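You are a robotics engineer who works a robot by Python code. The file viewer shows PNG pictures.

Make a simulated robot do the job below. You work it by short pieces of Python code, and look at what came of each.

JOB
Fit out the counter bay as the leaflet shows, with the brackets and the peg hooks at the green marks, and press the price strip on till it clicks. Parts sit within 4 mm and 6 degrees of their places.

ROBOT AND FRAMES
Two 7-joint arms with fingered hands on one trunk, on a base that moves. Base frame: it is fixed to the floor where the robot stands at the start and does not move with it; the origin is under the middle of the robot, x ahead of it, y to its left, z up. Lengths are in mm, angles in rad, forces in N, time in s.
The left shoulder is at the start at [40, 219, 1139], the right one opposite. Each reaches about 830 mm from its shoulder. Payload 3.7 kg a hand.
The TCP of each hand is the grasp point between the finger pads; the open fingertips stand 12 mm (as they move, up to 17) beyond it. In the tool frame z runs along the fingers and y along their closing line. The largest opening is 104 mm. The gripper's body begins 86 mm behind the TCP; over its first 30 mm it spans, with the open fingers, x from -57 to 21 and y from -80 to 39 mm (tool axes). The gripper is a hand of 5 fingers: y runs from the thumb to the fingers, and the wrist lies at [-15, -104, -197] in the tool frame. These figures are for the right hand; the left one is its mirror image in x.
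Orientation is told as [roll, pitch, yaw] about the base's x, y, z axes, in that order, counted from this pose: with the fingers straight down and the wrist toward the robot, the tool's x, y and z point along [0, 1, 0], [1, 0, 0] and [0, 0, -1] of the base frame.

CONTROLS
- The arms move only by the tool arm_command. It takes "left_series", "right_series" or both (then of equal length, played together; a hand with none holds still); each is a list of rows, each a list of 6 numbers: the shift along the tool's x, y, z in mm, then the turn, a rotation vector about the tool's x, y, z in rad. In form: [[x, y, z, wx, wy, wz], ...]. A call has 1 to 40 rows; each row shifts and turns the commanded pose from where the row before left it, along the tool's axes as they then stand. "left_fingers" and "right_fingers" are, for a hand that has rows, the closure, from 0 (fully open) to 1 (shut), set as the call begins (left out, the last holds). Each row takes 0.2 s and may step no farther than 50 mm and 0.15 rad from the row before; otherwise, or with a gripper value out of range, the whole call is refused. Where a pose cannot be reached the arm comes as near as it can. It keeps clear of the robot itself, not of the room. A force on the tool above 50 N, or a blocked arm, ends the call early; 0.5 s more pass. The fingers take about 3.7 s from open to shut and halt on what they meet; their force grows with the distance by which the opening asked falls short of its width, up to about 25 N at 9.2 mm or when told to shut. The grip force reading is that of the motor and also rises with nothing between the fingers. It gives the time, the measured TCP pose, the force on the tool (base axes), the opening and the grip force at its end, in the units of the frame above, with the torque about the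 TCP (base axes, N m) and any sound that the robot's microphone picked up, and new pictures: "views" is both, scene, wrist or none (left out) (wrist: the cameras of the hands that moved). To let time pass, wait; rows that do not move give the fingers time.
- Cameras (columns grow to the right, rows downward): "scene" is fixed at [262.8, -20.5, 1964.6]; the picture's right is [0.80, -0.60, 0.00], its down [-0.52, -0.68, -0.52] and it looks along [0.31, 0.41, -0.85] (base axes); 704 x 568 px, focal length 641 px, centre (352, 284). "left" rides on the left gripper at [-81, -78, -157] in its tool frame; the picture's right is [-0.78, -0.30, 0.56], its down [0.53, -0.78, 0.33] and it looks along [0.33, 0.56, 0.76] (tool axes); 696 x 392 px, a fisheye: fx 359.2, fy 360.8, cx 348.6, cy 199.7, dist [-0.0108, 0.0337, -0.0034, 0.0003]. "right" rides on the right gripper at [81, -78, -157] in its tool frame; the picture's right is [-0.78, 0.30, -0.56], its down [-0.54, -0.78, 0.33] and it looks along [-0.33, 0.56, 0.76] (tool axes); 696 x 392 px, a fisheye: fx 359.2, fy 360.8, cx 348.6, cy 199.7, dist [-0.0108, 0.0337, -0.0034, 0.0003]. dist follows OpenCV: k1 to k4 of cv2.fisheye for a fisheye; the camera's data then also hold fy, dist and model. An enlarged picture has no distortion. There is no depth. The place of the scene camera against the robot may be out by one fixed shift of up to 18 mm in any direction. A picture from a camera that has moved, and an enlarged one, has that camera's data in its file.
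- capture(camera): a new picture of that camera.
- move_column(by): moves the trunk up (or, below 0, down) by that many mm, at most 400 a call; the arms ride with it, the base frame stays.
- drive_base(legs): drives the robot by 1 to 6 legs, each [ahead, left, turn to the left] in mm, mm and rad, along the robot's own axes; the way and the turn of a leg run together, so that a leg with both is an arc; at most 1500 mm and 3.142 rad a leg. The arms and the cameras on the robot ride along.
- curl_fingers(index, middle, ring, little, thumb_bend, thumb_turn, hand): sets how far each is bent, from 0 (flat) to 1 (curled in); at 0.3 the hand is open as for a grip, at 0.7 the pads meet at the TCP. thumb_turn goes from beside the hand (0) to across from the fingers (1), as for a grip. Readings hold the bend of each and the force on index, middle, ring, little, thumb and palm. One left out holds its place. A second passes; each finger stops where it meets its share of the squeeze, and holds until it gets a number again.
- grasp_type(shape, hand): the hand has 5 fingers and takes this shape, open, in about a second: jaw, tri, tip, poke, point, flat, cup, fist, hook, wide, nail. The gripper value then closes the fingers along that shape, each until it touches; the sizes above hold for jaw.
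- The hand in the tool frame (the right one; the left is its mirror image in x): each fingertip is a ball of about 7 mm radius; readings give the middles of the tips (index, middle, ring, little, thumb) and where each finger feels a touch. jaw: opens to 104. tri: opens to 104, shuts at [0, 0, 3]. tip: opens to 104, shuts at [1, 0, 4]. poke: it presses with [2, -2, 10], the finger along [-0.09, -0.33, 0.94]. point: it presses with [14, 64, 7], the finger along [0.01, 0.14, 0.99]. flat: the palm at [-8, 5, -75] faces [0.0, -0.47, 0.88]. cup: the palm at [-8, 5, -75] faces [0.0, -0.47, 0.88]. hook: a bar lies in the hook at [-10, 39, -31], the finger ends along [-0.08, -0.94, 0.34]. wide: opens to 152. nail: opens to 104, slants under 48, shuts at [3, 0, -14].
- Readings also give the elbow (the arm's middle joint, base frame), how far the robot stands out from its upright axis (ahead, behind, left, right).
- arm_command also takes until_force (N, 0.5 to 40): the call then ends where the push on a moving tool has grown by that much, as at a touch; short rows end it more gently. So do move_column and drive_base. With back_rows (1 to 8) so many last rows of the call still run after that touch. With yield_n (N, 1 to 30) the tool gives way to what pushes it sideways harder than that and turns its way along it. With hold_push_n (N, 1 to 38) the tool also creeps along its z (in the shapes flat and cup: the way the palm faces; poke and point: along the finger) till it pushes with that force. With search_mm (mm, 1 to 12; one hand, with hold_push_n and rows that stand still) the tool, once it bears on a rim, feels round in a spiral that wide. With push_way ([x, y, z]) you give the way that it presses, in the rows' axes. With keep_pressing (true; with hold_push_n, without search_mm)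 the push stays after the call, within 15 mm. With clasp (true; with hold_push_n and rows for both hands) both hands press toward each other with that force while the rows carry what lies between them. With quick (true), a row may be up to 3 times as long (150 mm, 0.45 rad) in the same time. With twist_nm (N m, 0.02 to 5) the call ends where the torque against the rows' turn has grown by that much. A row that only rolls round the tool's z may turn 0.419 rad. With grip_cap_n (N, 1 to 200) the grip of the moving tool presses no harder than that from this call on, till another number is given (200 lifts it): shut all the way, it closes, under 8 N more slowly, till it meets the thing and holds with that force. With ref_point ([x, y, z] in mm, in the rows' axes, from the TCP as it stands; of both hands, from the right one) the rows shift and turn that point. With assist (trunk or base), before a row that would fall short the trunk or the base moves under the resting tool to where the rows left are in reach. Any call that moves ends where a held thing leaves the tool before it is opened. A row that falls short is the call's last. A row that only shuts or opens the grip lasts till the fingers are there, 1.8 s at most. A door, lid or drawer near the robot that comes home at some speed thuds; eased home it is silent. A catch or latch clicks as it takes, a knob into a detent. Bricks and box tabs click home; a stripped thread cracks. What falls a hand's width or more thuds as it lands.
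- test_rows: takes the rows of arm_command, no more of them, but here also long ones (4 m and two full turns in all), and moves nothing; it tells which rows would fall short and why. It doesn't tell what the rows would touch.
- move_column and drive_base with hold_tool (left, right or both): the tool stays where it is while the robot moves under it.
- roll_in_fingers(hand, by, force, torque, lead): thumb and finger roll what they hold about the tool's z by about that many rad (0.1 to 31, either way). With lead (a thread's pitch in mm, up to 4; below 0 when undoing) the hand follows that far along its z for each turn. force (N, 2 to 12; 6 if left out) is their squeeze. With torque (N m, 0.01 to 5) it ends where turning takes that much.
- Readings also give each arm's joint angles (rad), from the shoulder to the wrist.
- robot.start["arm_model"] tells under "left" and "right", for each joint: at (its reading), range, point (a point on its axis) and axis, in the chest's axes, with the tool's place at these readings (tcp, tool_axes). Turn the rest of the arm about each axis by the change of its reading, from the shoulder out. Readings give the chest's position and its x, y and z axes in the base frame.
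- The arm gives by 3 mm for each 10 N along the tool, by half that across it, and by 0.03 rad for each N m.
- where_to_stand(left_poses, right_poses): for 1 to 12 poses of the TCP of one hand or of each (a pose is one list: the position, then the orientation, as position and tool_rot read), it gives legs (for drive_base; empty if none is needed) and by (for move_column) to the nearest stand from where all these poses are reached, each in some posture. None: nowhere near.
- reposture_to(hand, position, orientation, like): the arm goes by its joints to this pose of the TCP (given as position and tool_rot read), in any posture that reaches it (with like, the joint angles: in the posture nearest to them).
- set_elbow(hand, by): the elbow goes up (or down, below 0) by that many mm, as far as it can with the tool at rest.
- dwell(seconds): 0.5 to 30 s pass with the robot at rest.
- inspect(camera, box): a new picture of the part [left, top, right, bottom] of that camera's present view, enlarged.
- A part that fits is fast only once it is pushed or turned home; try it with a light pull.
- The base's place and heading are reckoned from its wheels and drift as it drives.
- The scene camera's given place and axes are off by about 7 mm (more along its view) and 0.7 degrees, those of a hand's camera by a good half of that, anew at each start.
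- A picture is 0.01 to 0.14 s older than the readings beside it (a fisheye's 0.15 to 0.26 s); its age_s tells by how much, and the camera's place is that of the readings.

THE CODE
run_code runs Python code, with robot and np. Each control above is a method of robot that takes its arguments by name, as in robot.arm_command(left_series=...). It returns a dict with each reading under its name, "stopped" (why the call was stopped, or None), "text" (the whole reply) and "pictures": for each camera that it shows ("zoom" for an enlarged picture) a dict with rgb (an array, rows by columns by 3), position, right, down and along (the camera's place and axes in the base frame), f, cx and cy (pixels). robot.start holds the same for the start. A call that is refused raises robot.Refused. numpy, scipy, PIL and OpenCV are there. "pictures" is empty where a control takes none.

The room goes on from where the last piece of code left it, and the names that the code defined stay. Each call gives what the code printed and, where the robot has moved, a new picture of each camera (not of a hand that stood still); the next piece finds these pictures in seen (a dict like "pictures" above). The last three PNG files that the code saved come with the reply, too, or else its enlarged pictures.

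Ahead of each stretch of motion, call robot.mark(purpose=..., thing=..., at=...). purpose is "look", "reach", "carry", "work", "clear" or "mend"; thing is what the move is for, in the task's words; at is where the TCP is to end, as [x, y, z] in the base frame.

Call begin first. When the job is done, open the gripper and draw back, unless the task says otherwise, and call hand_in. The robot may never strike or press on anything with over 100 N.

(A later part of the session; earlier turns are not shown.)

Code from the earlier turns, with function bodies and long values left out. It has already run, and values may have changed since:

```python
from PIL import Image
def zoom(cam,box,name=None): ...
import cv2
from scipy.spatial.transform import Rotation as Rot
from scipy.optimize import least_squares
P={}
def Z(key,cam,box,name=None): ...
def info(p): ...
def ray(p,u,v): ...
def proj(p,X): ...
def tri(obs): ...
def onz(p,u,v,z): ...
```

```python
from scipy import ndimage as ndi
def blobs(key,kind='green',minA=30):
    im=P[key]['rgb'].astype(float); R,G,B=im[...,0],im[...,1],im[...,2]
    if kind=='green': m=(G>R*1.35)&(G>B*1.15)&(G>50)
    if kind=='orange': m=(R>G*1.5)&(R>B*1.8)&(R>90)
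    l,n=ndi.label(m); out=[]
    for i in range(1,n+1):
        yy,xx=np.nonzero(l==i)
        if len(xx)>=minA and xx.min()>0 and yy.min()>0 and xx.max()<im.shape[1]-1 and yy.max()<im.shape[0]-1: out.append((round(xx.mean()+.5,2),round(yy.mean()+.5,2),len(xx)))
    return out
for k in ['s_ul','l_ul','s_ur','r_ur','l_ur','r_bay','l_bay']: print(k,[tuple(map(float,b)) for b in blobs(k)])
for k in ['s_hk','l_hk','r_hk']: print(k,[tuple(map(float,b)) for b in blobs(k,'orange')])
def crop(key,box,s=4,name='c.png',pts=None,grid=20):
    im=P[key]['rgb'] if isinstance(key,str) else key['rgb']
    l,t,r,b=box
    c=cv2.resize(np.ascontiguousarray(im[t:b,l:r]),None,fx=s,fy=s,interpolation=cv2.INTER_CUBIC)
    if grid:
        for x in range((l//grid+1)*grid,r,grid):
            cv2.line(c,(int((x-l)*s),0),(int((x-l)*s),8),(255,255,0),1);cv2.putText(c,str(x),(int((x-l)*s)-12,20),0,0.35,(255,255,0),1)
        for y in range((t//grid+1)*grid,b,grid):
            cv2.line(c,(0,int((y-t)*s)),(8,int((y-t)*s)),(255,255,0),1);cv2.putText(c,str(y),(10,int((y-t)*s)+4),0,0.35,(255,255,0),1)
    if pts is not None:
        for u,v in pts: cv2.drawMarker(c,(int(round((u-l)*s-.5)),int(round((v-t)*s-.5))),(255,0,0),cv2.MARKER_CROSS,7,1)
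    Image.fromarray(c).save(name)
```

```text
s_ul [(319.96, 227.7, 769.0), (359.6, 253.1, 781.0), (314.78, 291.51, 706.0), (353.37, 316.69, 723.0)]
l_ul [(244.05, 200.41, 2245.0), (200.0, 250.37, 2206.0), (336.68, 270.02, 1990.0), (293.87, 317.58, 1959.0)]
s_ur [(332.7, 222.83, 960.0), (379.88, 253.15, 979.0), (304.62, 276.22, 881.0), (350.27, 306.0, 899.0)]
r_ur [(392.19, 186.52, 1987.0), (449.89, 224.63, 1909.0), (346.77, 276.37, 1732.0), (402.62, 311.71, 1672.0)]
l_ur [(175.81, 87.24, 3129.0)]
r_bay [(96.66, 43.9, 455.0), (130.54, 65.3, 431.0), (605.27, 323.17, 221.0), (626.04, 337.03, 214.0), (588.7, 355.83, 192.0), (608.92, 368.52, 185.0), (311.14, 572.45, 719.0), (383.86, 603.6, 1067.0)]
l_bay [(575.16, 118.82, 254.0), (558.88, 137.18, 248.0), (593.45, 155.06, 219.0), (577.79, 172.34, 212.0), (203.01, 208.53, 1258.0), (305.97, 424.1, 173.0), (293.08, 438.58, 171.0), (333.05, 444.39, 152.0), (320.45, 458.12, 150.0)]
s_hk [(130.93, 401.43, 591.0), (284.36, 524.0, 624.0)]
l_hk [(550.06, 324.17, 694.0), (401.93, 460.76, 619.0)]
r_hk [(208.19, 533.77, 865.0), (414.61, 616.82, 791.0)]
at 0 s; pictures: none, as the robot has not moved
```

```python
OBS={
'gL_ul':[('s_ul',319.96,227.7),('l_ul',200,250.37)],
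'gL_ur':[('s_ul',359.6,253.1),('l_ul',244.05,200.41)],
'gL_dl':[('s_ul',314.78,291.51),('l_ul',293.87,317.58),('r_bay',96.66,43.9)],
'gL_dr':[('s_ul',353.37,316.69),('l_ul',336.68,270.02),('r_bay',130.54,65.3)],
'gR_ul':[('s_ur',332.7,222.83),('r_ur',392.19,186.52),('l_bay',558.88,137.18)],
'gR_ur':[('s_ur',379.88,253.15),('r_ur',449.89,224.63),('l_bay',575.16,118.82)],
'gR_dl':[('s_ur',304.62,276.22),('r_ur',346.77,276.37),('l_ur',175.81,87.24)],
'gR_dr':[('s_ur',350.27,306.0),('r_ur',402.62,311.71),('l_bay',593.45,155.06)],
'scrL':[('s_ul',247,488.5),('r_ul',140,204),('l_ul',549,568)],
'scrR':[('s_ur',272,512.5),('r_ur',295.5,610.5),('l_ur',495,369)],
'scrRb':[('s_ur',362.5,397.5),('r_ur',342.5,485)],
'tip1':[('s_hk',130.93,401.43),('l_hk',401.93,460.76),('r_hk',208.19,533.77)],
'tip2':[('s_hk',284.36,524.0),('l_hk',550.06,324.17),('r_hk',414.61,616.82)],
'bd_nl':[('r_br',130,436),('l_br',277,660),('s_br',44,316)],
'bd_fr':[('s_dv',601,257),('r_dv',653,290),('l_dv',293,152)],
'bd_nr':[('r_dv',520,629),('l_dv',625,342)],
'h1_bl':[('s_hk',307,106),('r_hk',298,141),('l_hk',118,355)],
'h1_br':[('s_hk',365,149),('r_hk',374,177),('l_hk',166,306)],
'h1_fl':[('s_hk',284,135),('r_hk',284,179),('l_hk',144,366)],
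'h1_fr':[('s_hk',342,179),('r_hk',362,215),('l_hk',193,317)],
'h2_bl':[('s_hk',459,218),('r_hk',491,233),('l_hk',244,230)],
'h2_br':[('s_hk',519,263),('r_hk',562,268),('l_hk',296,179)],
'h2_fl':[('s_hk',436,249),('r_hk',479,271),('l_hk',272,240)],
'h2_fr':[('s_hk',496,294),('r_hk',552,305),('l_hk',325,189)],
'wire1':[('s_ul',440,522),('r_ul',455.5,286),('l_ul',650,351)],
'wire6':[('s_ur',176,345),('r_ur',137.5,430),('l_ur',227,522)],
'wire5':[('s_ur',68,272),('l_ur',98,658)],
}
CAL={'scene':np.zeros(6),'left':np.zeros(6),'right':np.zeros(6)}
def cal(p,c=None):
    if isinstance(p,str): p=P[p]
    c=CAL[p['cam']] if c is None else c
    R=np.stack([p['right'],p['down'],p['along']],1)
    U,_,Vt=np.linalg.svd(R);R=U@Vt
    q=dict(p); q['position']=p['position']+R@c[:3]
    R2=R@Rot.from_rotvec(c[3:]).as_matrix()
    q['right'],q['down'],q['along']=R2.T
    return q
def T(obs): return tri([(cal(k),u,v) for k,u,v in obs])
def BA(extra=None,verbose=True):
    names=list(OBS); cams=['scene','left','right']
    x0=np.concatenate([CAL[c] for c in cams]+[T(OBS[n])[0] for n in names])
    keys=sorted({o[0] for n in names for o in OBS[n]})
    byk={k:[(i,o[1],o[2]) for i,n in enumerate(names) for o in OBS[n] if o[0]==k] for k in keys}
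    def f(x):
        C={c:x[6*i:6*i+6] for i,c in enumerate(cams)}; X=x[18:].reshape(-1,3); r=[]
        for k in keys:
            a=np.array(byk[k]); r.append((proj(cal(k,C[P[k]['cam']]),X[a[:,0].astype(int)])-a[:,1:]).ravel()/1.0)
        r.append(C['scene']/np.array([11,11,14,.009,.009,.009]))
        for c in ['left','right']: r.append(C[c]/np.array([2.5,2.5,4,.005,.005,.005]))
        if extra: r.append(np.array(extra(dict(zip(names,X)))))
        return np.concatenate(r)
    s=least_squares(f,x0,loss='soft_l1',f_scale=2,x_scale='jac')
    for i,c in enumerate(cams): CAL[c]=s.x[6*i:6*i+6]
    X=dict(zip(names,s.x[18:].reshape(-1,3)))
    if verbose:
        for c in cams: print(c,CAL[c][:3],np.degrees(CAL[c][3:]))
        for n in names: print(n,X[n].round(1),[float(np.linalg.norm(proj(cal(k),X[n])[0]-[u,v]).round(1)) for k,u,v in OBS[n]])
    return X
def ex(X):
    r=[(X['scrL'][2]-X['scrR'][2])/.3,(X['scrRb'][2]-X['scrR'][2])/.3,(X['bd_nl'][2]-X['bd_fr'][2])/.5,(X['bd_nr'][2]-X['bd_fr'][2])/.5]
    for a in ['ul','ur','dl','dr']: r.append((X['gL_'+a][2]-X['gR_'+a][2])/.3)
    for s in 'LR':
        for a in 'lr': r+=list((X['g%s_u%s'%(s,a)]-X['g%s_d%s'%(s,a)])[:2]/.15)
    return r
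X=BA(ex)
```

```text
scene [ 7.596 10.168  1.347] [-0.055 -0.176  0.191]
left [-1.765 -1.176  2.971] [-0.017 -0.152 -0.119]
right [-0.314  2.093 -2.18 ] [-0.109 -0.103  0.014]
gL_ul [835.8 583.6 990.3] [0.2, 0.2]
gL_ur [840.  563.8 990.2] [0.1, 0.1]
gL_dl [835.8 583.6 950.8] [0.1, 0.1, 0.1]
gL_dr [840.  563.8 950.7] [0.0, 0.1, 0.1]
gR_ul [912.2 217.2 990.2] [0.1, 0.2, 0.2]
gR_ur [916.3 197.5 990.2] [0.2, 0.2, 0.2]
gR_dl [912.2 217.2 950.8] [0.1, 0.3, 0.3]
gR_dr [916.3 197.5 950.7] [0.2, 0.2, 0.2]
scrL [815.5 595.4 818.8] [0.4, 0.2, 0.6]
scrR [902.5 178.6 818.8] [0.8, 0.6, 0.8]
scrRb [972.5 193.2 818.8] [0.6, 0.6]
tip1 [613.7  54.3 869.6] [0.3, 0.7, 0.3]
tip2 [625.7  -3.5 869.6] [0.4, 0.6, 0.2]
bd_nl [451.1 502.3 818.9] [0.3, 0.6, 0.4]
bd_fr [682.4 159.  818.9] [1.0, 0.9, 1.0]
bd_nr [529.4 126.7 818.9] [1.5, 1.1]
h1_bl [724.4  88.7 883.3] [0.2, 0.4, 0.3]
h1_br [728.6  66.4 884.2] [0.2, 0.3, 0.1]
h1_fl [711.   86.3 883.6] [0.3, 0.4, 0.1]
h1_fr [715.4  63.9 884.2] [0.7, 0.5, 0.1]
h2_bl [736.4  30.9 883.8] [0.5, 0.2, 0.7]
h2_br [740.4   8.5 884.6] [1.2, 0.4, 1.3]
h2_fl [723.   28.5 883.7] [0.3, 0.4, 0.1]
h2_fr [727.2   6.1 884.4] [0.4, 0.5, 1.1]
wire1 [873.3 530.8 815.9] [0.2, 0.5, 0.4]
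wire6 [930.8 260.9 815. ] [1.1, 0.9, 0.4]
wire5 [918.9 314.9 815.5] [0.1, 0.0]
at 0 s; pictures: none, as the robot has not moved
```

```python
Z('l_sh','left',[200,190,380,392]);Z('r_sh','right',[0,0,70,105]);Z('s_sh','scene',[100,130,340,330]);
```

```text
at 0 s; pictures: l_sh.png, r_sh.png, s_sh.png
```

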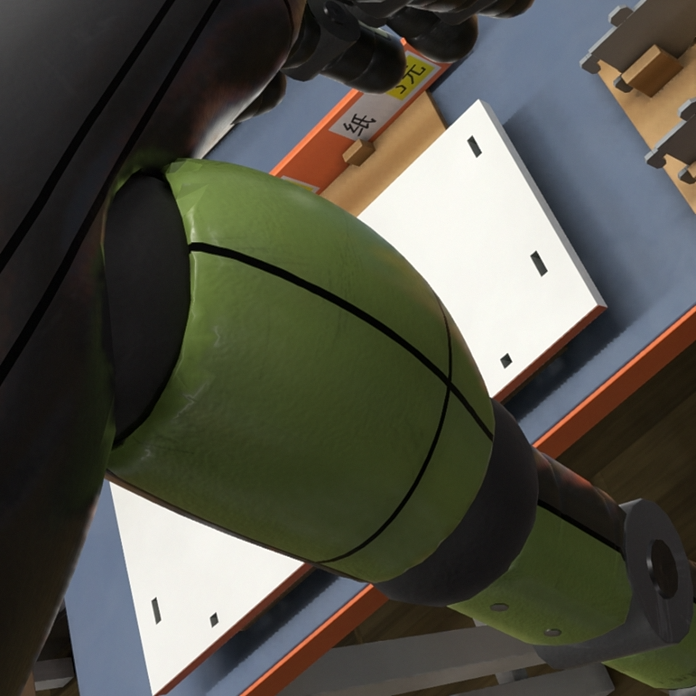

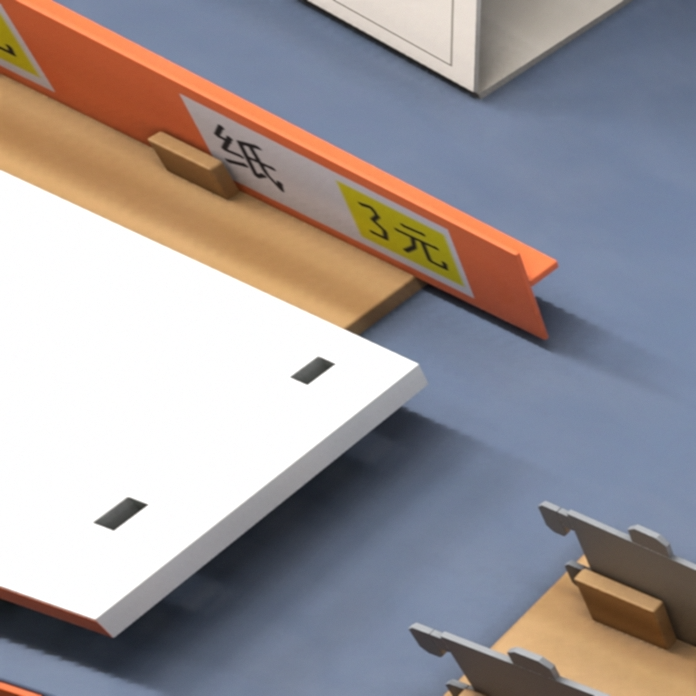

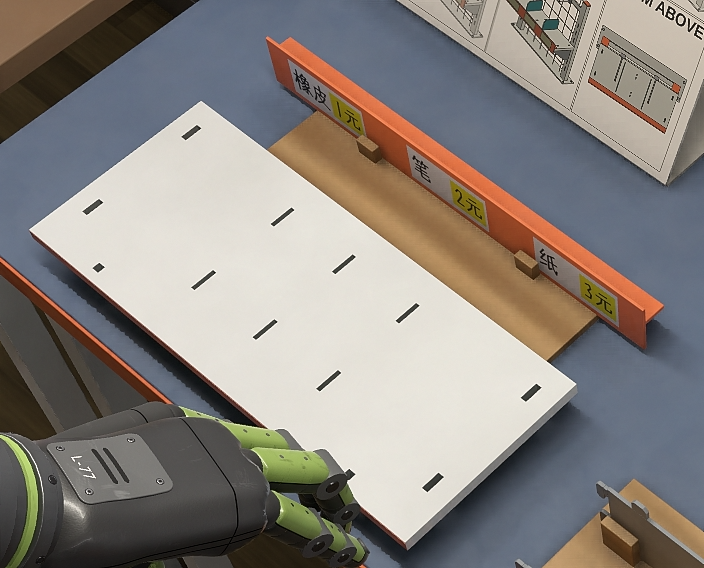

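```python
Z('s_shl','scene',[100,135,220,245]);Z('s_shr','scene',[200,225,335,330]);Z('l_shr','left',[285,215,375,320]);
```

```text
at 0 s; pictures: s_shl.png, s_shr.png, l_shr.png
```

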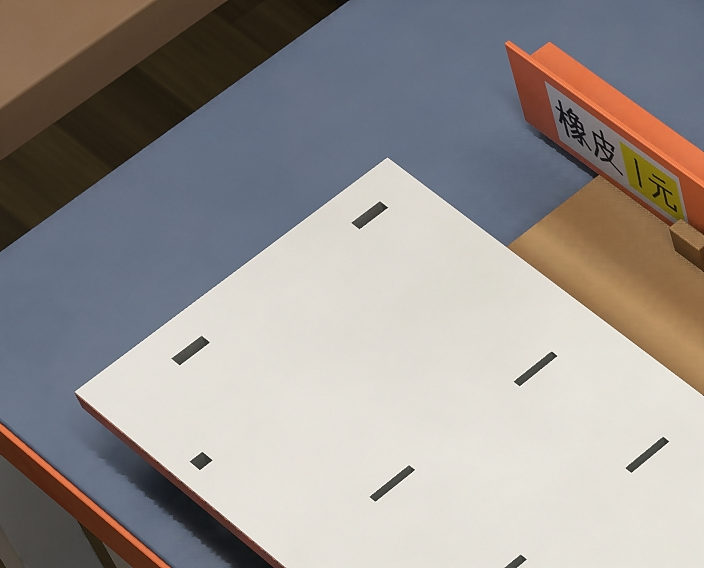

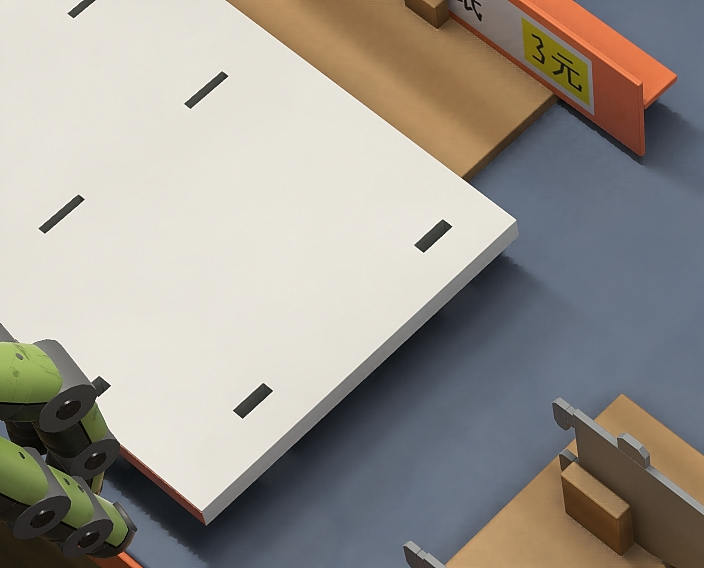

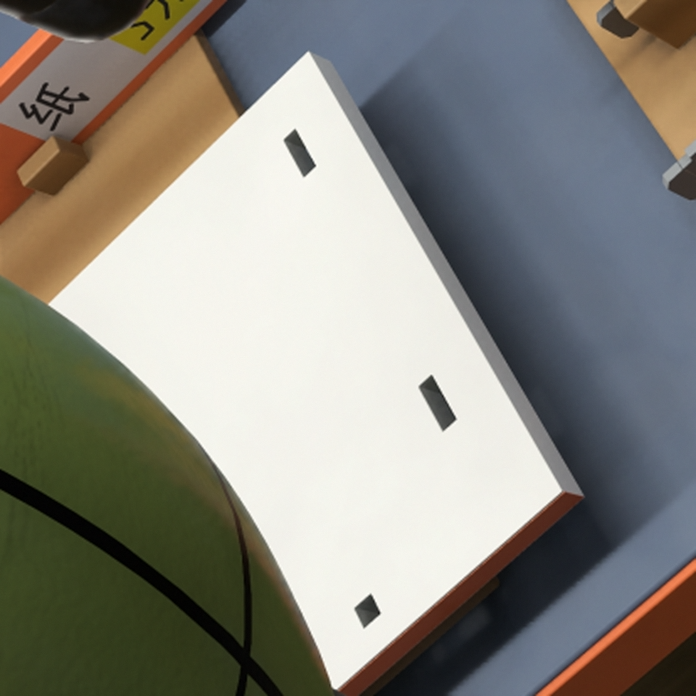

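```python
Z('lf4','scene',[310,75,370,135]);Z('l_brh','left',[352,190,420,262]);Z('r_brh','right',[18,62,80,135]);
```

```text
at 0 s; pictures: lf4.png, l_brh.png, r_brh.png
```

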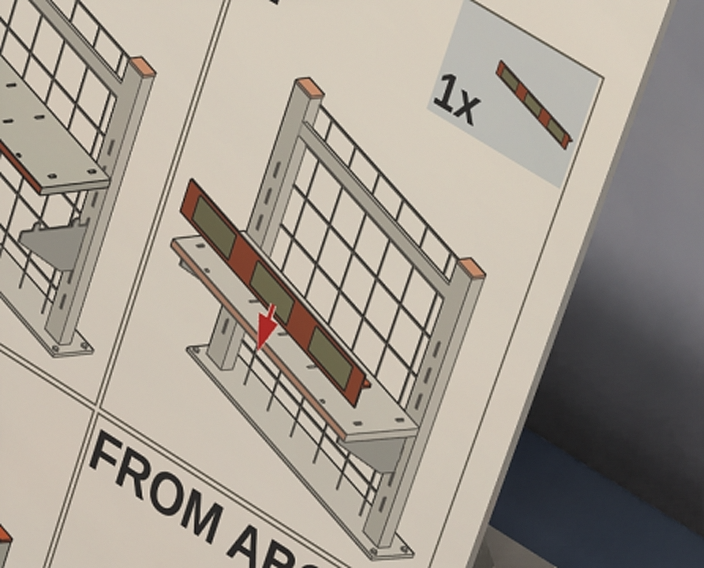

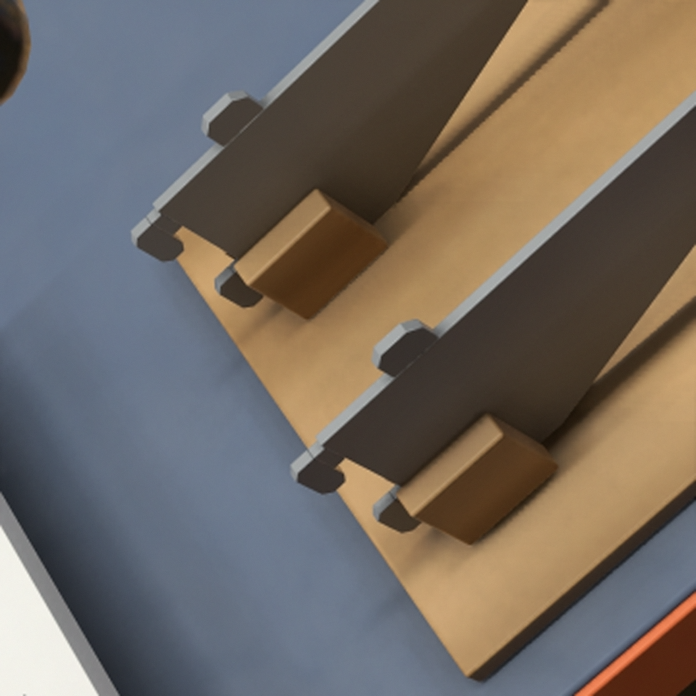

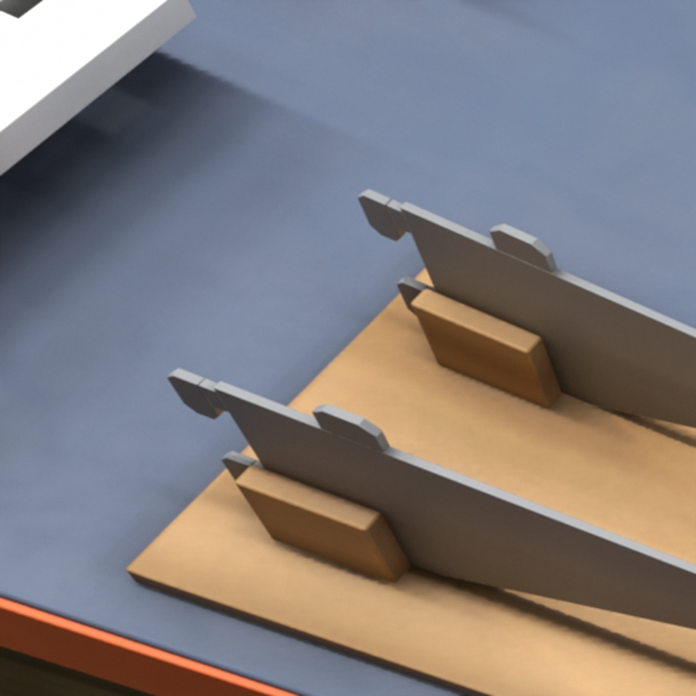

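```python
OBS.update({
'sh_br':[('s_shr',517,220),('r_sh',419,362),('l_shr',309,51)],
'sh_fr':[('s_shr',203,512),('r_sh',97,620),('l_shr',562,490)],
'sh_frb':[('s_shr',207,526),('r_sh',114,638),('l_shr',584,496)],
'sh_s_br':[('s_shr',433.5,236),('r_sh',313,371),('l_shr',300,153.5)],
'sh_s_fr':[('s_shr',253,400.5),('r_sh',121,513.5),('l_shr',437.5,403)],
'sh_s_fl':[('s_shl',190.5,350.5),('l_sh',156.3,610)],
'sh_p_l':[('s_shl',201.5,460.7),('l_sh',214.3,620)],
'st_tr':[('s_shr',640,84),('r_sh',519,254)],
'st_br':[('s_shr',643,156),('r_sh',547,340)],
'st_fl':[('s_shr',677,75),('r_sh',556,261)],
'bn_tip':[('r_br',538,479),('l_br',528,198),('s_br',465,476)],
'bf_tip':[('r_br',599,385),('l_br',391,69),('s_br',611,320)],
})
def ex2(X):
    r=ex(X)
    r.append((np.linalg.norm(X['gL_dl']-X['gR_dl'])-380)/1.0)
    for n in ['sh_br','sh_fr','sh_s_br','sh_s_fl','sh_p_l']: r.append((X[n][2]-X['sh_s_fr'][2])/.5)
    return r
X=BA(ex2)
def bayframe(X):
    gl=np.mean([X['gL_'+a] for a in ['ul','ur','dl','dr']],0);gr=np.mean([X['gR_'+a] for a in ['ul','ur','dl','dr']],0)
    v=gl-gr;v[2]=0;v/=np.linalg.norm(v);u=np.cross(v,[0,0,1.]);O=(gl+gr)/2;O[2]=0
    return O,np.stack([u,v,[0,0,1.]],1)
O,RB=bayframe(X)
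def B(p): return (np.array(p,float)-O)@RB
def W(b): return O+np.array(b,float)@RB.T
print(O,np.degrees(np.arctan2(RB[1,0],RB[0,0])))
for n in X: print(n,B(X[n]).round(1))
zs=X['sh_s_fr'][2]
for n,(k,u,v) in {'bl':('s_shl',388,158),'fl':('s_shl',75,393),'sbl':('s_shl',370,215),'sbl1':('s_shl',352,223),'sbl2':('s_shl',381,202),'sbl3':('s_shl',388,208),'d1b':('s_shl',535.5,368.5),'d1b1':('s_shl',514,381),'d1b2':('s_shl',553,352),'d1b3':('s_shl',558,356),'d1f':('s_shl',392.5,483),'d2b':('s_shl',647,454.5),'d3b':('s_shr',206,90),'d3f':('s_shr',61.5,214),'pr':('l_shr',367.5,610.5),'p1':('l_shr',355,609),'p2':('l_shr',371,594),'p3':('l_shr',381,613)}.items():
    print(n,B(onz(cal(k),u,v,zs)).round(1))
print('robot',B([0,0,0]))
```

```text
scene [12.     7.508 -6.63 ] [-0.071 -0.256  0.236]
left [-1.576  0.313  4.708] [ 0.041 -0.223 -0.136]
right [ 0.844  1.523 -1.768] [-0.13  -0.094  0.039]
gL_ul [845.3 589.3 983.5] [0.1, 0.1]
gL_ur [849.5 569.3 983.5] [0.1, 0.2]
gL_dl [845.3 589.4 943.5] [0.1, 0.2, 0.0]
gL_dr [849.5 569.3 943.4] [0.2, 0.2, 0.1]
gR_ul [922.6 217.5 983.5] [0.0, 0.1, 0.1]
gR_ur [926.8 197.4 983.5] [0.0, 0.1, 0.2]
gR_dl [922.6 217.5 943.5] [0.2, 0.2, 0.3]
gR_dr [926.8 197.5 943.4] [0.1, 0.1, 0.2]
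scrL [824.3 601.1 810. ] [0.4, 0.4, 0.6]
scrR [912.3 178.4 810. ] [0.6, 0.5, 0.6]
scrRb [983.2 193.1 810. ] [0.6, 0.5]
tip1 [619.8  52.3 860.8] [0.3, 0.6, 0.3]
tip2 [632.   -6.3 860.7] [0.4, 0.5, 0.3]
bd_nl [454.7 506.8 810. ] [0.6, 1.3, 1.0]
bd_fr [689.2 158.6 810. ] [1.0, 0.9, 1.1]
bd_nr [534.  125.9 809.9] [1.4, 1.1]
h1_bl [732.1  87.2 874.9] [0.2, 0.4, 0.4]
h1_br [736.4  64.6 875.8] [0.3, 0.4, 0.2]
h1_fl [718.4  84.8 875.1] [0.4, 0.5, 0.3]
h1_fr [722.9  62.  875.7] [0.7, 0.6, 0.1]
h2_bl [744.3  28.6 875.3] [0.5, 0.2, 0.8]
h2_br [748.3   5.8 876.1] [1.1, 0.4, 1.3]
h2_fl [730.7  26.1 875.1] [0.4, 0.5, 0.1]
h2_fr [735.    3.3 875.9] [0.4, 0.6, 1.1]
wire1 [882.8 535.5 807.2] [0.1, 0.6, 0.5]
wire6 [941.1 261.8 806.2] [1.3, 0.8, 0.6]
wire5 [928.9 316.6 806.9] [0.3, 0.2]
sh_br [612.9 612.4 846.7] [0.3, 1.8, 0.9]
sh_fr [443.1 576.8 846.6] [0.7, 0.4, 0.8]
sh_frb [442.8 576.6 835.6] [0.5, 0.4, 0.5]
sh_s_br [582.  626.3 846.6] [0.4, 0.2, 0.2]
sh_s_fr [484.3 606.1 846.7] [0.2, 0.2, 0.3]
sh_s_fl [406.9 978.1 846.7] [0.1, 0.2]
sh_p_l [383.2 922.2 846.6] [0.4, 0.6]
st_tr [685.8 627.5 860.4] [0.9, 0.7]
st_br [684.1 627.6 810. ] [0.2, 0.2]
st_fl [707.2 633.3 842.2] [0.4, 0.3]
bn_tip [526.5 331.9 880.9] [2.1, 0.2, 0.8]
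bf_tip [604.7 348.3 881. ] [1.0, 0.8, 0.3]
[886.047 393.402   0.   ] 11.752100425563036
gL_ul [ -0.  200.1 983.5]
gL_ur [  0.  179.7 983.5]
gL_dl [ -0.  200.2 943.5]
gL_dr [  0.  179.7 943.4]
gR_ul [  -0.  -179.7  983.5]
gR_ur [   0.  -200.2  983.5]
gR_dl [  -0.  -179.7  943.5]
gR_dr [   0.  -200.1  943.4]
scrL [-18.2 215.9 810. ]
scrR [ -18.1 -215.9  810. ]
scrRb [  54.4 -215.9  810. ]
tip1 [-330.2 -279.7  860.8]
tip2 [-330.1 -339.6  860.7]
bd_nl [-399.2  198.9  810. ]
bd_fr [-240.6 -189.8  810. ]
bd_nr [-399.2 -190.2  809.9]
h1_bl [-213.1 -268.4  874.9]
h1_br [-213.5 -291.5  875.8]
h1_fl [-227.  -268.   875.1]
h1_fr [-227.2 -291.2  875.7]
h2_bl [-213.1 -328.3  875.3]
h2_br [-213.8 -351.5  876.1]
h2_fl [-226.9 -328.   875.1]
h2_fr [-227.4 -351.1  875.9]
wire1 [ 25.7 139.8 807.2]
wire6 [  27.1 -140.   806.2]
wire5 [ 26.3 -83.9 806.9]
sh_br [-222.8  270.   846.7]
sh_fr [-396.3  269.8  846.6]
sh_frb [-396.6  269.7  835.6]
sh_s_br [-250.2  289.9  846.6]
sh_s_fr [-350.   290.   846.7]
sh_s_fl [-350.   670.1  846.7]
sh_p_l [-384.6  620.1  846.6]
st_tr [-148.4  270.   860.4]
st_br [-150.   270.5  810. ]
st_fl [-126.3  271.3  842.2]
bn_tip [-364.5   13.1  880.9]
bf_tip [-284.6   13.2  881. ]
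bl [-223.   689.4  846.7]
fl [-396.9  689.3  846.7]
sbl [-249.9  669.9  846.7]
sbl1 [-258.1  672.4  846.7]
sbl2 [-241.8  672.   846.7]
sbl3 [-242.1  667.   846.7]
d1b [-259.7  550.1  846.7]
d1b1 [-270.3  552.   846.7]
d1b2 [-248.8  551.1  846.7]
d1b3 [-248.9  547.8  846.7]
d1f [-339.5  550.   846.7]
d2b [-259.8  480.1  846.7]
d3b [-259.9  410.   846.7]
d3f [-339.8  410.   846.7]
pr [-384.5  339.9  846.7]
p1 [-381.6  343.3  846.7]
p2 [-381.4  336.6  846.7]
p3 [-387.9  336.4  846.7]
robot [-947.601 -204.687    0.   ]
at 0 s; pictures: none, as the robot has not moved
```

```python
def rect(key,org,ea,eb,ra,rb,s=6,step=10,world=False):
    # plane point = org + a*ea + b*eb (bay frame); picture: a to the right, b up
    p=cal(key)
    a=ra[0]+(np.arange(int((ra[1]-ra[0])*s))+.5)/s; b=rb[1]-(np.arange(int((rb[1]-rb[0])*s))+.5)/s
    A_,B_=np.meshgrid(a,b)
    Q=np.array(org,float)+A_.reshape(-1,1)*np.array(ea,float)+B_.reshape(-1,1)*np.array(eb,float)
    uv=proj(p,Q if world else W(Q))-.5
    im=cv2.remap(np.ascontiguousarray(p['rgb']),uv[:,0].reshape(A_.shape).astype('f4'),uv[:,1].reshape(A_.shape).astype('f4'),cv2.INTER_CUBIC)
    ov=im.copy()
    for x in np.arange(np.ceil(ra[0]/step)*step,ra[1],step):
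        px=int(round((x-ra[0])*s)); cv2.line(ov,(px,0),(px,im.shape[0]),(255,255,0),1)
    for y in np.arange(np.ceil(rb[0]/step)*step,rb[1],step):
        py=int(round((rb[1]-y)*s)); cv2.line(ov,(0,py),(im.shape[1],py),(255,255,0),1)
    im=cv2.addWeighted(im,.75,ov,.25,0)
    for x in np.arange(np.ceil(ra[0]/step)*step,ra[1],step): cv2.putText(im,'%g'%x,(int((x-ra[0])*s)+2,12),0,.35,(255,0,0),1)
    for y in np.arange(np.ceil(rb[0]/step)*step,rb[1],step): cv2.putText(im,'%g'%y,(2,int((rb[1]-y)*s)-2),0,.35,(255,0,0),1)
    return im
def save(im,name): Image.fromarray(im).save(name)
save(np.vstack([rect(k,[-366.3,0,0],[0,1,0],[0,0,1],[0,200],[805,895],s=5) for k in ['l_br','r_br']]),'a.png')
save(np.hstack([rect(k,[-366.3,0,0],[0,1,0],[0,0,1],[135,200],[805,895],s=9,step=5) for k in ['l_brh','r_brh']]),'b.png')
save(np.hstack([rect('l_ul',[0,190,0],[0,-1,0],[0,0,1],[-25,25],[925,1000],s=9,step=5),rect('r_ur',[0,-190,0],[0,-1,0],[0,0,1],[-25,25],[925,1000],s=9,step=5),rect('s_ur',[0,-190,0],[0,-1,0],[0,0,1],[-25,25],[925,1000],s=9,step=5)]),'c.png')
```

```text
at 0 s; pictures: a.png, b.png, c.png
```

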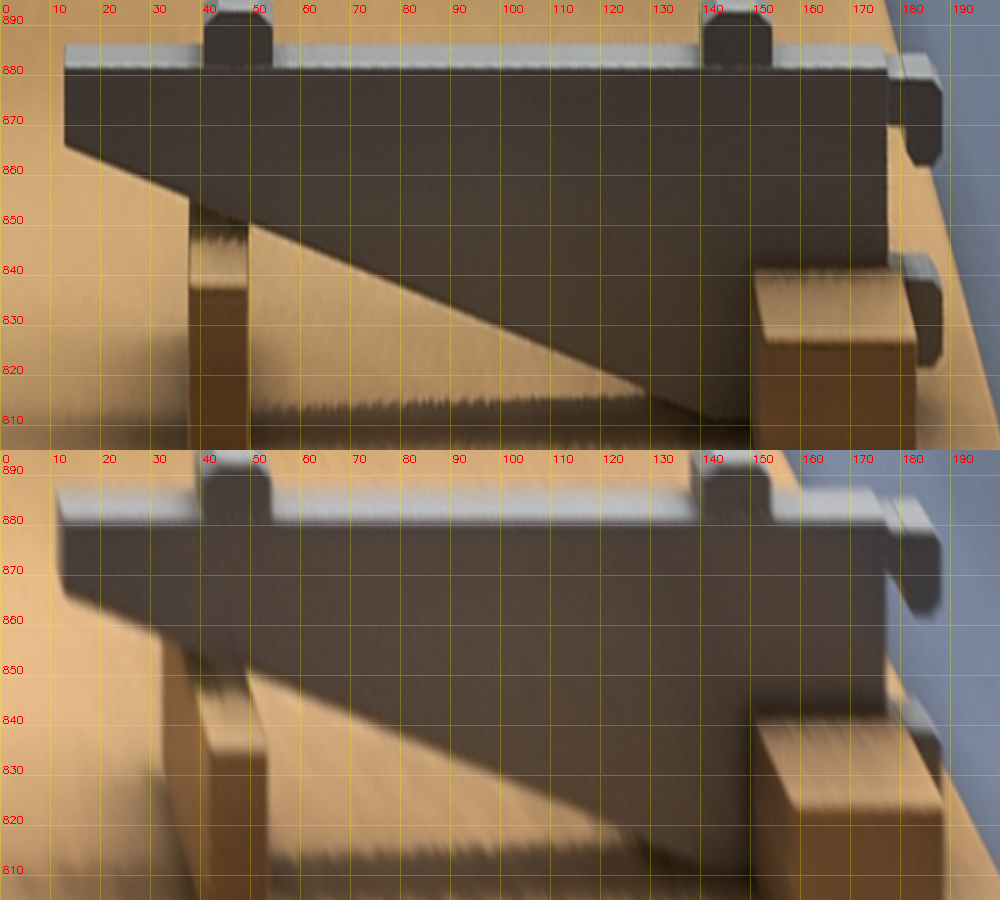

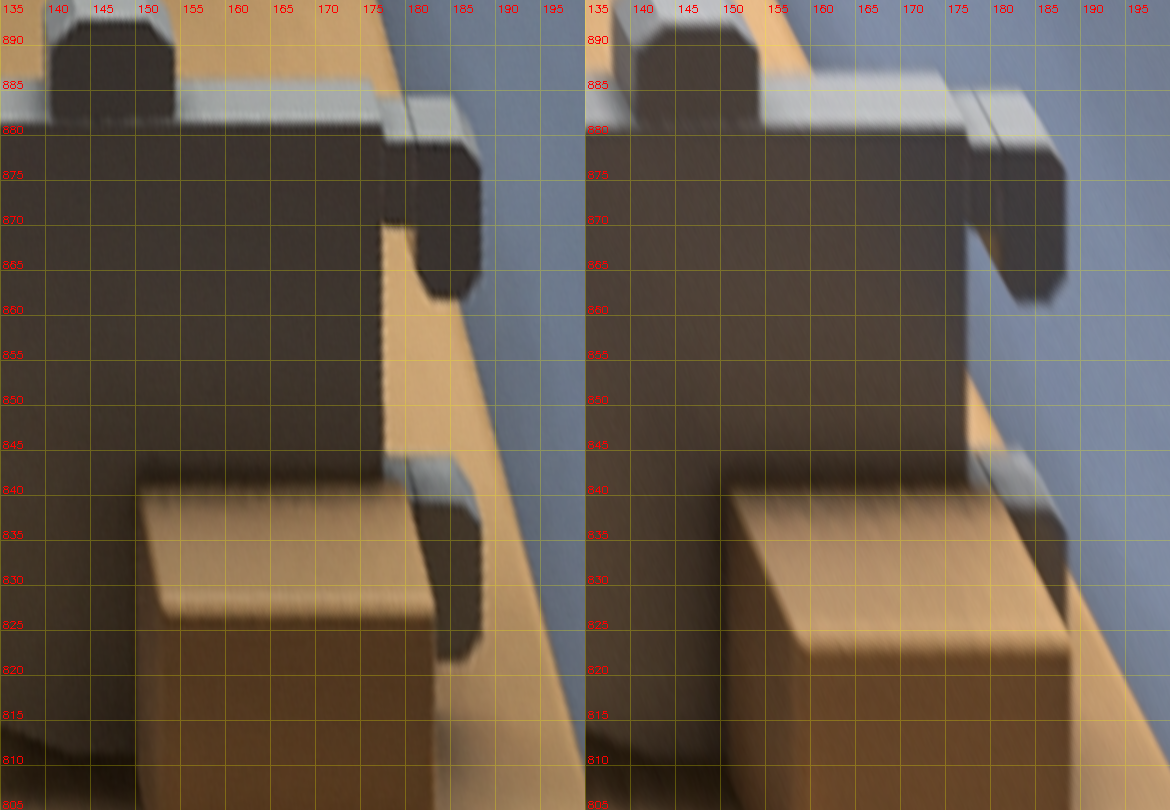

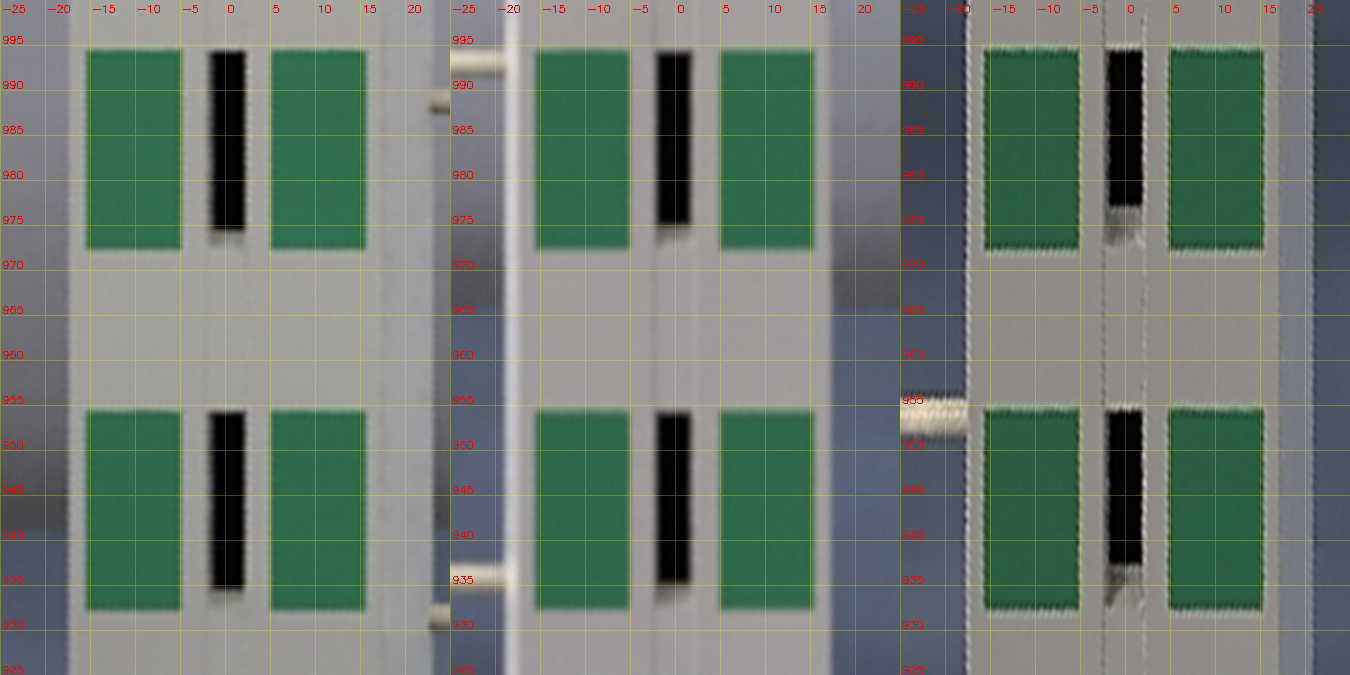

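```python
for c in ['scene','left','right']:
    P[c+'0']=dict(robot.start['pictures'][c],cam=c)
Z('s_rail','scene',[395,60,640,230],'t1.png');Z('l_rail','left',[165,0,290,80],'t2.png')
print('table edge',[B(onz(cal('scene0'),u,v,802)).round(0) for u,v in [(72,202),(505,566),(690,327)]], B(onz(cal('right0'),293,256,802)).round(0))
print('leg',B(T([('right0',203,283),('left0',597,199)])[0]))
print('base',[T([('right0',97,360),('left0',626,335)])], [onz(cal('right0'),u,v,300).round(0) for u,v in [(55,390),(80,358),(120,344),(160,353),(195,388)]],[onz(cal('left0'),u,v,300).round(0) for u,v in [(603,350),(615,305),(650,270),(690,257)]])
save(np.vstack([rect(k,[-366.3,0,0],[0,1,0],[0,0,1],[-180,-20],[800,880],s=5) for k in ['l_dv','r_dv']]),'a.png')
```

```text
table edge [array([-420.,  810.,  802.]), array([-415., -382.,  802.]), array([ 207., -414.,  802.])] [-416. -418.  802.]
leg [-371.694 -380.696  -42.631]
base [(array([146.101, 170.942, 363.586]), array([4.104, 4.104]))] [array([ -3., 249., 300.]), array([122., 223., 300.]), array([222., 133., 300.]), array([257.,  11., 300.]), array([ 205., -134.,  300.])] [array([134., 237., 300.]), array([225., 150., 300.]), array([252.,  13., 300.]), array([ 214., -109.,  300.])]
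at 0 s; pictures: t1.png, t2.png, a.png
```

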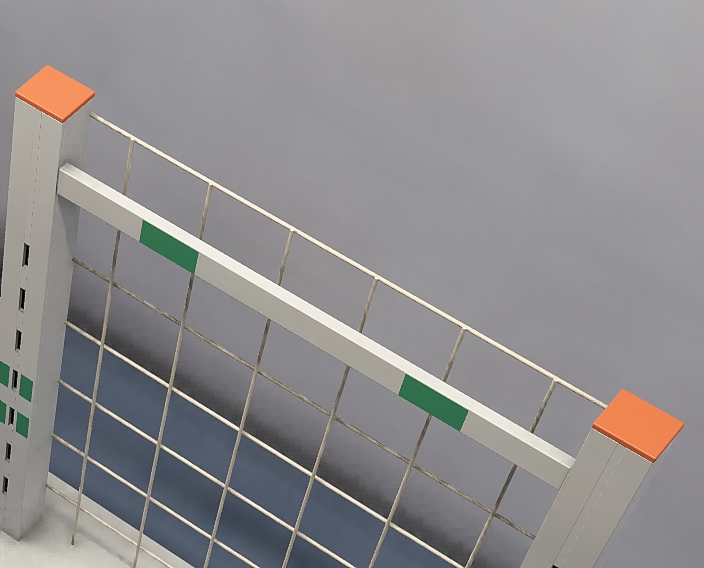

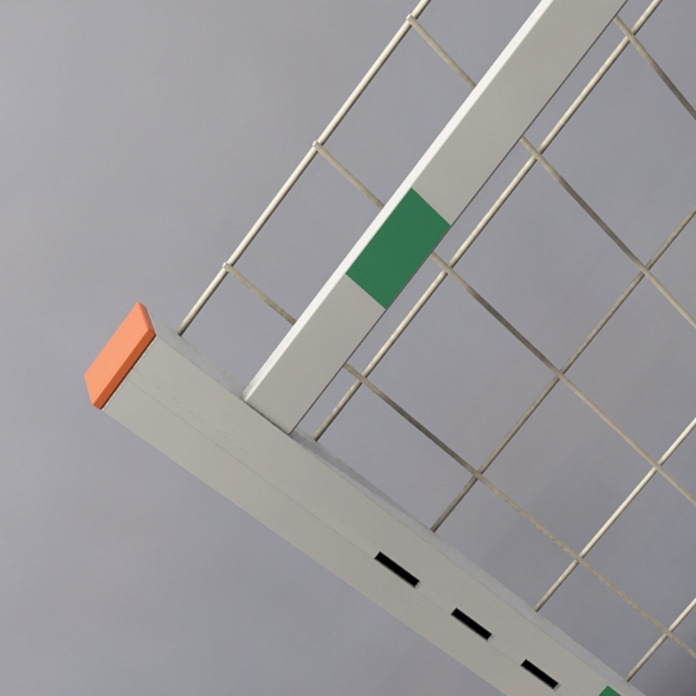

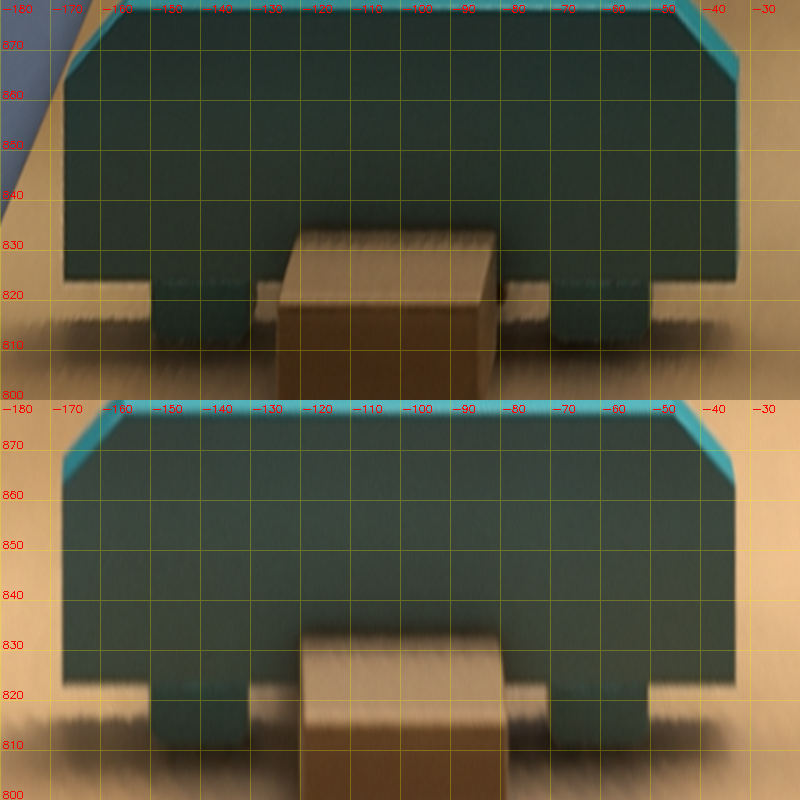

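```python
OBS.update({'rl_tl':[('s_rail',144,220),('l_rail',345,274)],'rl_tr':[('s_rail',199,251),('l_rail',412,187)],'rl_bl':[('s_rail',139,242),('l_rail',385,309)],'rl_br':[('s_rail',194,274),('l_rail',450,224)]})
for n in ['rl_tl','rl_tr','rl_bl','rl_br']: x,e=T(OBS[n]);print(n,B(x),e)
print('cap',B(T([('s_rail',62,120),('l_rail',144,330)])[0]))
def onu(key,u,v,uu):
    o,d=ray(cal(key),u,v);o=B(o);d=d@RB;return o+d*(uu-o[0])/d[0]
def onv(key,u,v,vv):
    o,d=ray(cal(key),u,v);o=B(o);d=d@RB;return o+d*(vv-o[1])/d[1]
def onZ(key,u,v,z): return B(onz(cal(key),u,v,z))
ur=B(T(OBS['rl_tl'])[0])[0]
print([onu('s_rail',u,v,ur) for u,v in [(406,373),(469,410),(398,395),(460,432)]])
R0=np.array([[0,1,0],[1,0,0],[0,0,-1.]]).T
def rpy2R(a): return Rot.from_euler('xyz',a).as_matrix()@R0
def R2rpy(R): return Rot.from_matrix(R@R0.T).as_euler('xyz')
AM=robot.start['arm_model']
def rod(a,t):
    K=np.array([[0,-a[2],a[1]],[a[2],0,-a[0]],[-a[1],a[0],0]]);return np.eye(3)+np.sin(t)*K+(1-np.cos(t))*K@K
def fk(h,q,full=False):
    m=AM[h];R=np.eye(3);t=np.zeros(3);pts=[]
    for i in range(7):
        a=np.array(m['axis'][i]);a=a/np.linalg.norm(a);p=np.array(m['point'][i])
        pts.append(R@p+t)
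        Ri=rod(a,q[i]-m['at'][i]);t=t+R@(p-Ri@p);R=R@Ri
    pos=R@np.array(m['tcp'])+t;Rt=R@np.array(m['tool_axes']).T
    return (pos,Rt,np.array(pts)) if full else (pos,Rt)
def ik(h,pos,R,q0,w=0.5,margin=0.05):
    rg=np.array(AM[h]['range']);lo=rg[:,0]+margin;hi=rg[:,1]-margin
    q0=np.clip(q0,lo+1e-4,hi-1e-4)
    def f(q):
        p,Rt=fk(h,q);return np.concatenate([p-pos,300*Rot.from_matrix(Rt@R.T).as_rotvec(),w*(q-q0)])
    s=least_squares(f,q0,bounds=(lo,hi),max_nfev=60)
    return s.x,np.linalg.norm(s.fun[:6])
def iks(h,pos,R,n=14,seed=0):
    rg=np.array(AM[h]['range']);r=np.random.RandomState(seed);out=[]
    for i in range(n):
        q,e=ik(h,pos,R,rg[:,0]+r.rand(7)*(rg[:,1]-rg[:,0]))
        if e<1: out.append(q)
    return out
for h in AM:
    p,R,pts=fk(h,AM[h]['at'],True);print(h,((pts-p)@R).round(0)[3:], np.array(AM[h]['axis'][6])@R)
    print(fk(h,np.zeros(7),True))
```

```text
rl_tl [   1.744  109.644 1186.089] [0.385 0.385]
rl_tr [   1.936   69.876 1186.304] [0.353 0.353]
rl_bl [   0.598  109.705 1168.819] [0.081 0.081]
rl_br [   0.526   69.615 1169.201] [0.078 0.078]
cap [  -1.095  172.477 1226.645]
[array([   1.744,  -69.885, 1186.206]), array([   1.744, -109.988, 1186.14 ]), array([   1.744,  -69.866, 1167.622]), array([   1.744, -110.077, 1167.398])]
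left [[ 132. -310.  -24.]
 [ 106. -243.  -87.]
 [  15. -104. -197.]
 [  15.  -71. -153.]] [-0.    -0.602 -0.799]
(array([   4.632,  203.647, -829.31 ]), array([[-0.   ,  0.799, -0.602],
       [ 1.   ,  0.001,  0.001],
       [ 0.002, -0.602, -0.799]]), array([[  39.8  ,  148.3  ,    0.9  ],
       [  39.781,  216.9  ,    1.005],
       [  39.829,  217.154,  -94.092],
       [  59.833,  217.631, -316.152],
       [  39.838,  217.816, -409.841],
       [  39.815,  218.233, -608.938],
       [  39.846,  218.306, -663.919]]))
right [[-284. -161.  -95.]
 [-202. -137. -139.]
 [ -15. -104. -197.]
 [ -15.  -71. -153.]] [-0.     0.602  0.799]
(array([   4.851, -204.682, -830.279]), array([[-0.   ,  0.799, -0.602],
       [ 1.   ,  0.001,  0.002],
       [ 0.002, -0.602, -0.799]]), array([[  39.8  , -152.9  ,    0.3  ],
       [  39.818, -221.4  ,    0.131],
       [  39.843, -221.204,  -94.979],
       [  59.89 , -220.74 , -316.998],
       [  39.93 , -220.514, -410.72 ],
       [  39.949, -220.042, -609.851],
       [  40.03 , -220.014, -664.851]]))
at 0 s; pictures: none, as the robot has not moved
```

```python
def Rz(d): return Rot.from_euler('z',d,degrees=True).as_matrix()
def Ry(d): return Rot.from_euler('y',d,degrees=True).as_matrix()
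def Rx(d): return Rot.from_euler('x',d,degrees=True).as_matrix()
TH=25
Rpick=Rx(TH)@R0      # bay frame: y=+u, z leans toward +v
Rplace=Rz(-90)@Rpick
def Rflat(h,psi=30,phi=66):
    s=1 if h=='left' else -1
    return Ry(-psi)@Rx(-s*phi)@Rz(s*90)@R0
print(Rpick,Rplace,Rflat('right'))
def flatpos(h,c,R):
    s=1 if h=='left' else -1
    return np.array(c,float)-R@np.array([s*11,95,-17])
poses={'right':{'bpick':([-365,100,860],Rpick),'bL':([-77,190,975],Rplace),'bR':([-77,-190,975],Rplace),'dpick':([-365,-100,860],Rpick),'dL':([-80,70,1035],Rplace),'hk':([-250,-340,855],Rplace),'hkL':([-30,90,1200],Rplace),
  'sh0':(flatpos('right',[-310,270,838],Rflat('right')),Rflat('right')),'sh1':(flatpos('right',[-90,-210,1000],Rflat('right')),Rflat('right')),'st0':([-148,340,855],R0),'st1':([-180,-140,1010],R0)},
 'left':{'sh0':(flatpos('left',[-310,690,838],Rflat('left')),Rflat('left')),'sh1':(flatpos('left',[-90,210,1000],Rflat('left')),Rflat('left')),'st0':([-148,620,855],R0),'st1':([-180,140,1010],R0)}}
import time
for su,sv,sz in [(-690,240,1200)]:
    for h in poses:
        rg=np.array(AM[h]['range'])
        for n,(p,R) in poses[h].items():
            pc=np.array(p)-[su,sv,sz]
            S=iks(h,pc,R,n=12)
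            w=pc+R@np.array([15 if h=='left' else -15,-104,-197]); d=np.linalg.norm(w-np.array(AM[h]['point'][1]))
            if S:
                m=[np.min(np.minimum(q-rg[:,0],rg[:,1]-q)) for q in S];i=int(np.argmax(m))
                print(h,n,int(d),len(S),round(m[i],2),S[i].round(2))
            else: print(h,n,int(d),'none')
```

```text
[[ 0.     1.     0.   ]
 [ 0.906  0.     0.423]
 [ 0.423  0.    -0.906]] [[ 0.906  0.     0.423]
 [ 0.    -1.     0.   ]
 [ 0.423  0.    -0.906]] [[ 0.866  0.457  0.203]
 [ 0.    -0.407  0.914]
 [ 0.5   -0.791 -0.352]]
right bpick 247 7 0.07 [-0.29  0.45 -0.15  2.44 -2.7   1.27 -2.5 ]
right bL 552 6 0.17 [ 1.52 -0.04 -1.69  1.01 -2.21  1.84 -0.42]
right bR 490 9 0.5 [ 1.47  0.89 -1.59  1.41  0.76 -1.51  2.31]
right dpick 327 11 0.37 [ 1.12  1.73 -1.83  2.14 -1.98  0.19 -2.43]
right dL 498 7 0.23 [ 2.05  0.15 -2.34  1.37 -1.61  1.44 -0.34]
right hk 432 12 0.52 [ 0.36  0.12  0.78  1.71 -0.34 -1.29  0.84]
right hkL 578 5 0.3 [ 2.14 -0.02 -2.26  0.79 -1.46  1.62 -0.84]
right sh0 304 9 0.28 [ 0.36  0.29 -0.99  2.24  0.28 -1.47  2.63]
right sh1 531 9 0.83 [ 1.58  1.19 -1.52  1.17 -1.03  1.18 -1.83]
right st0 523 8 0.35 [ 1.33 -0.05 -1.75  1.22 -2.41  1.23 -1.64]
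right st1 405 11 0.53 [ 0.65  1.01 -0.3   1.83  0.95 -1.47  0.38]
left sh0 405 9 0.69 [ 1.16  1.76 -1.73  1.82 -0.78  0.64 -2.25]
left sh1 459 7 0.78 [ 1.69  0.38 -1.68  1.57 -1.75  0.85 -0.4 ]
left st0 460 9 0.95 [ 0.65  1.03 -0.76  1.57  0.88 -0.94  0.45]
left st1 474 7 0.37 [ 1.44  0.01 -1.39  1.5  -2.36  1.64 -1.76]
at 0 s; pictures: none, as the robot has not moved
```

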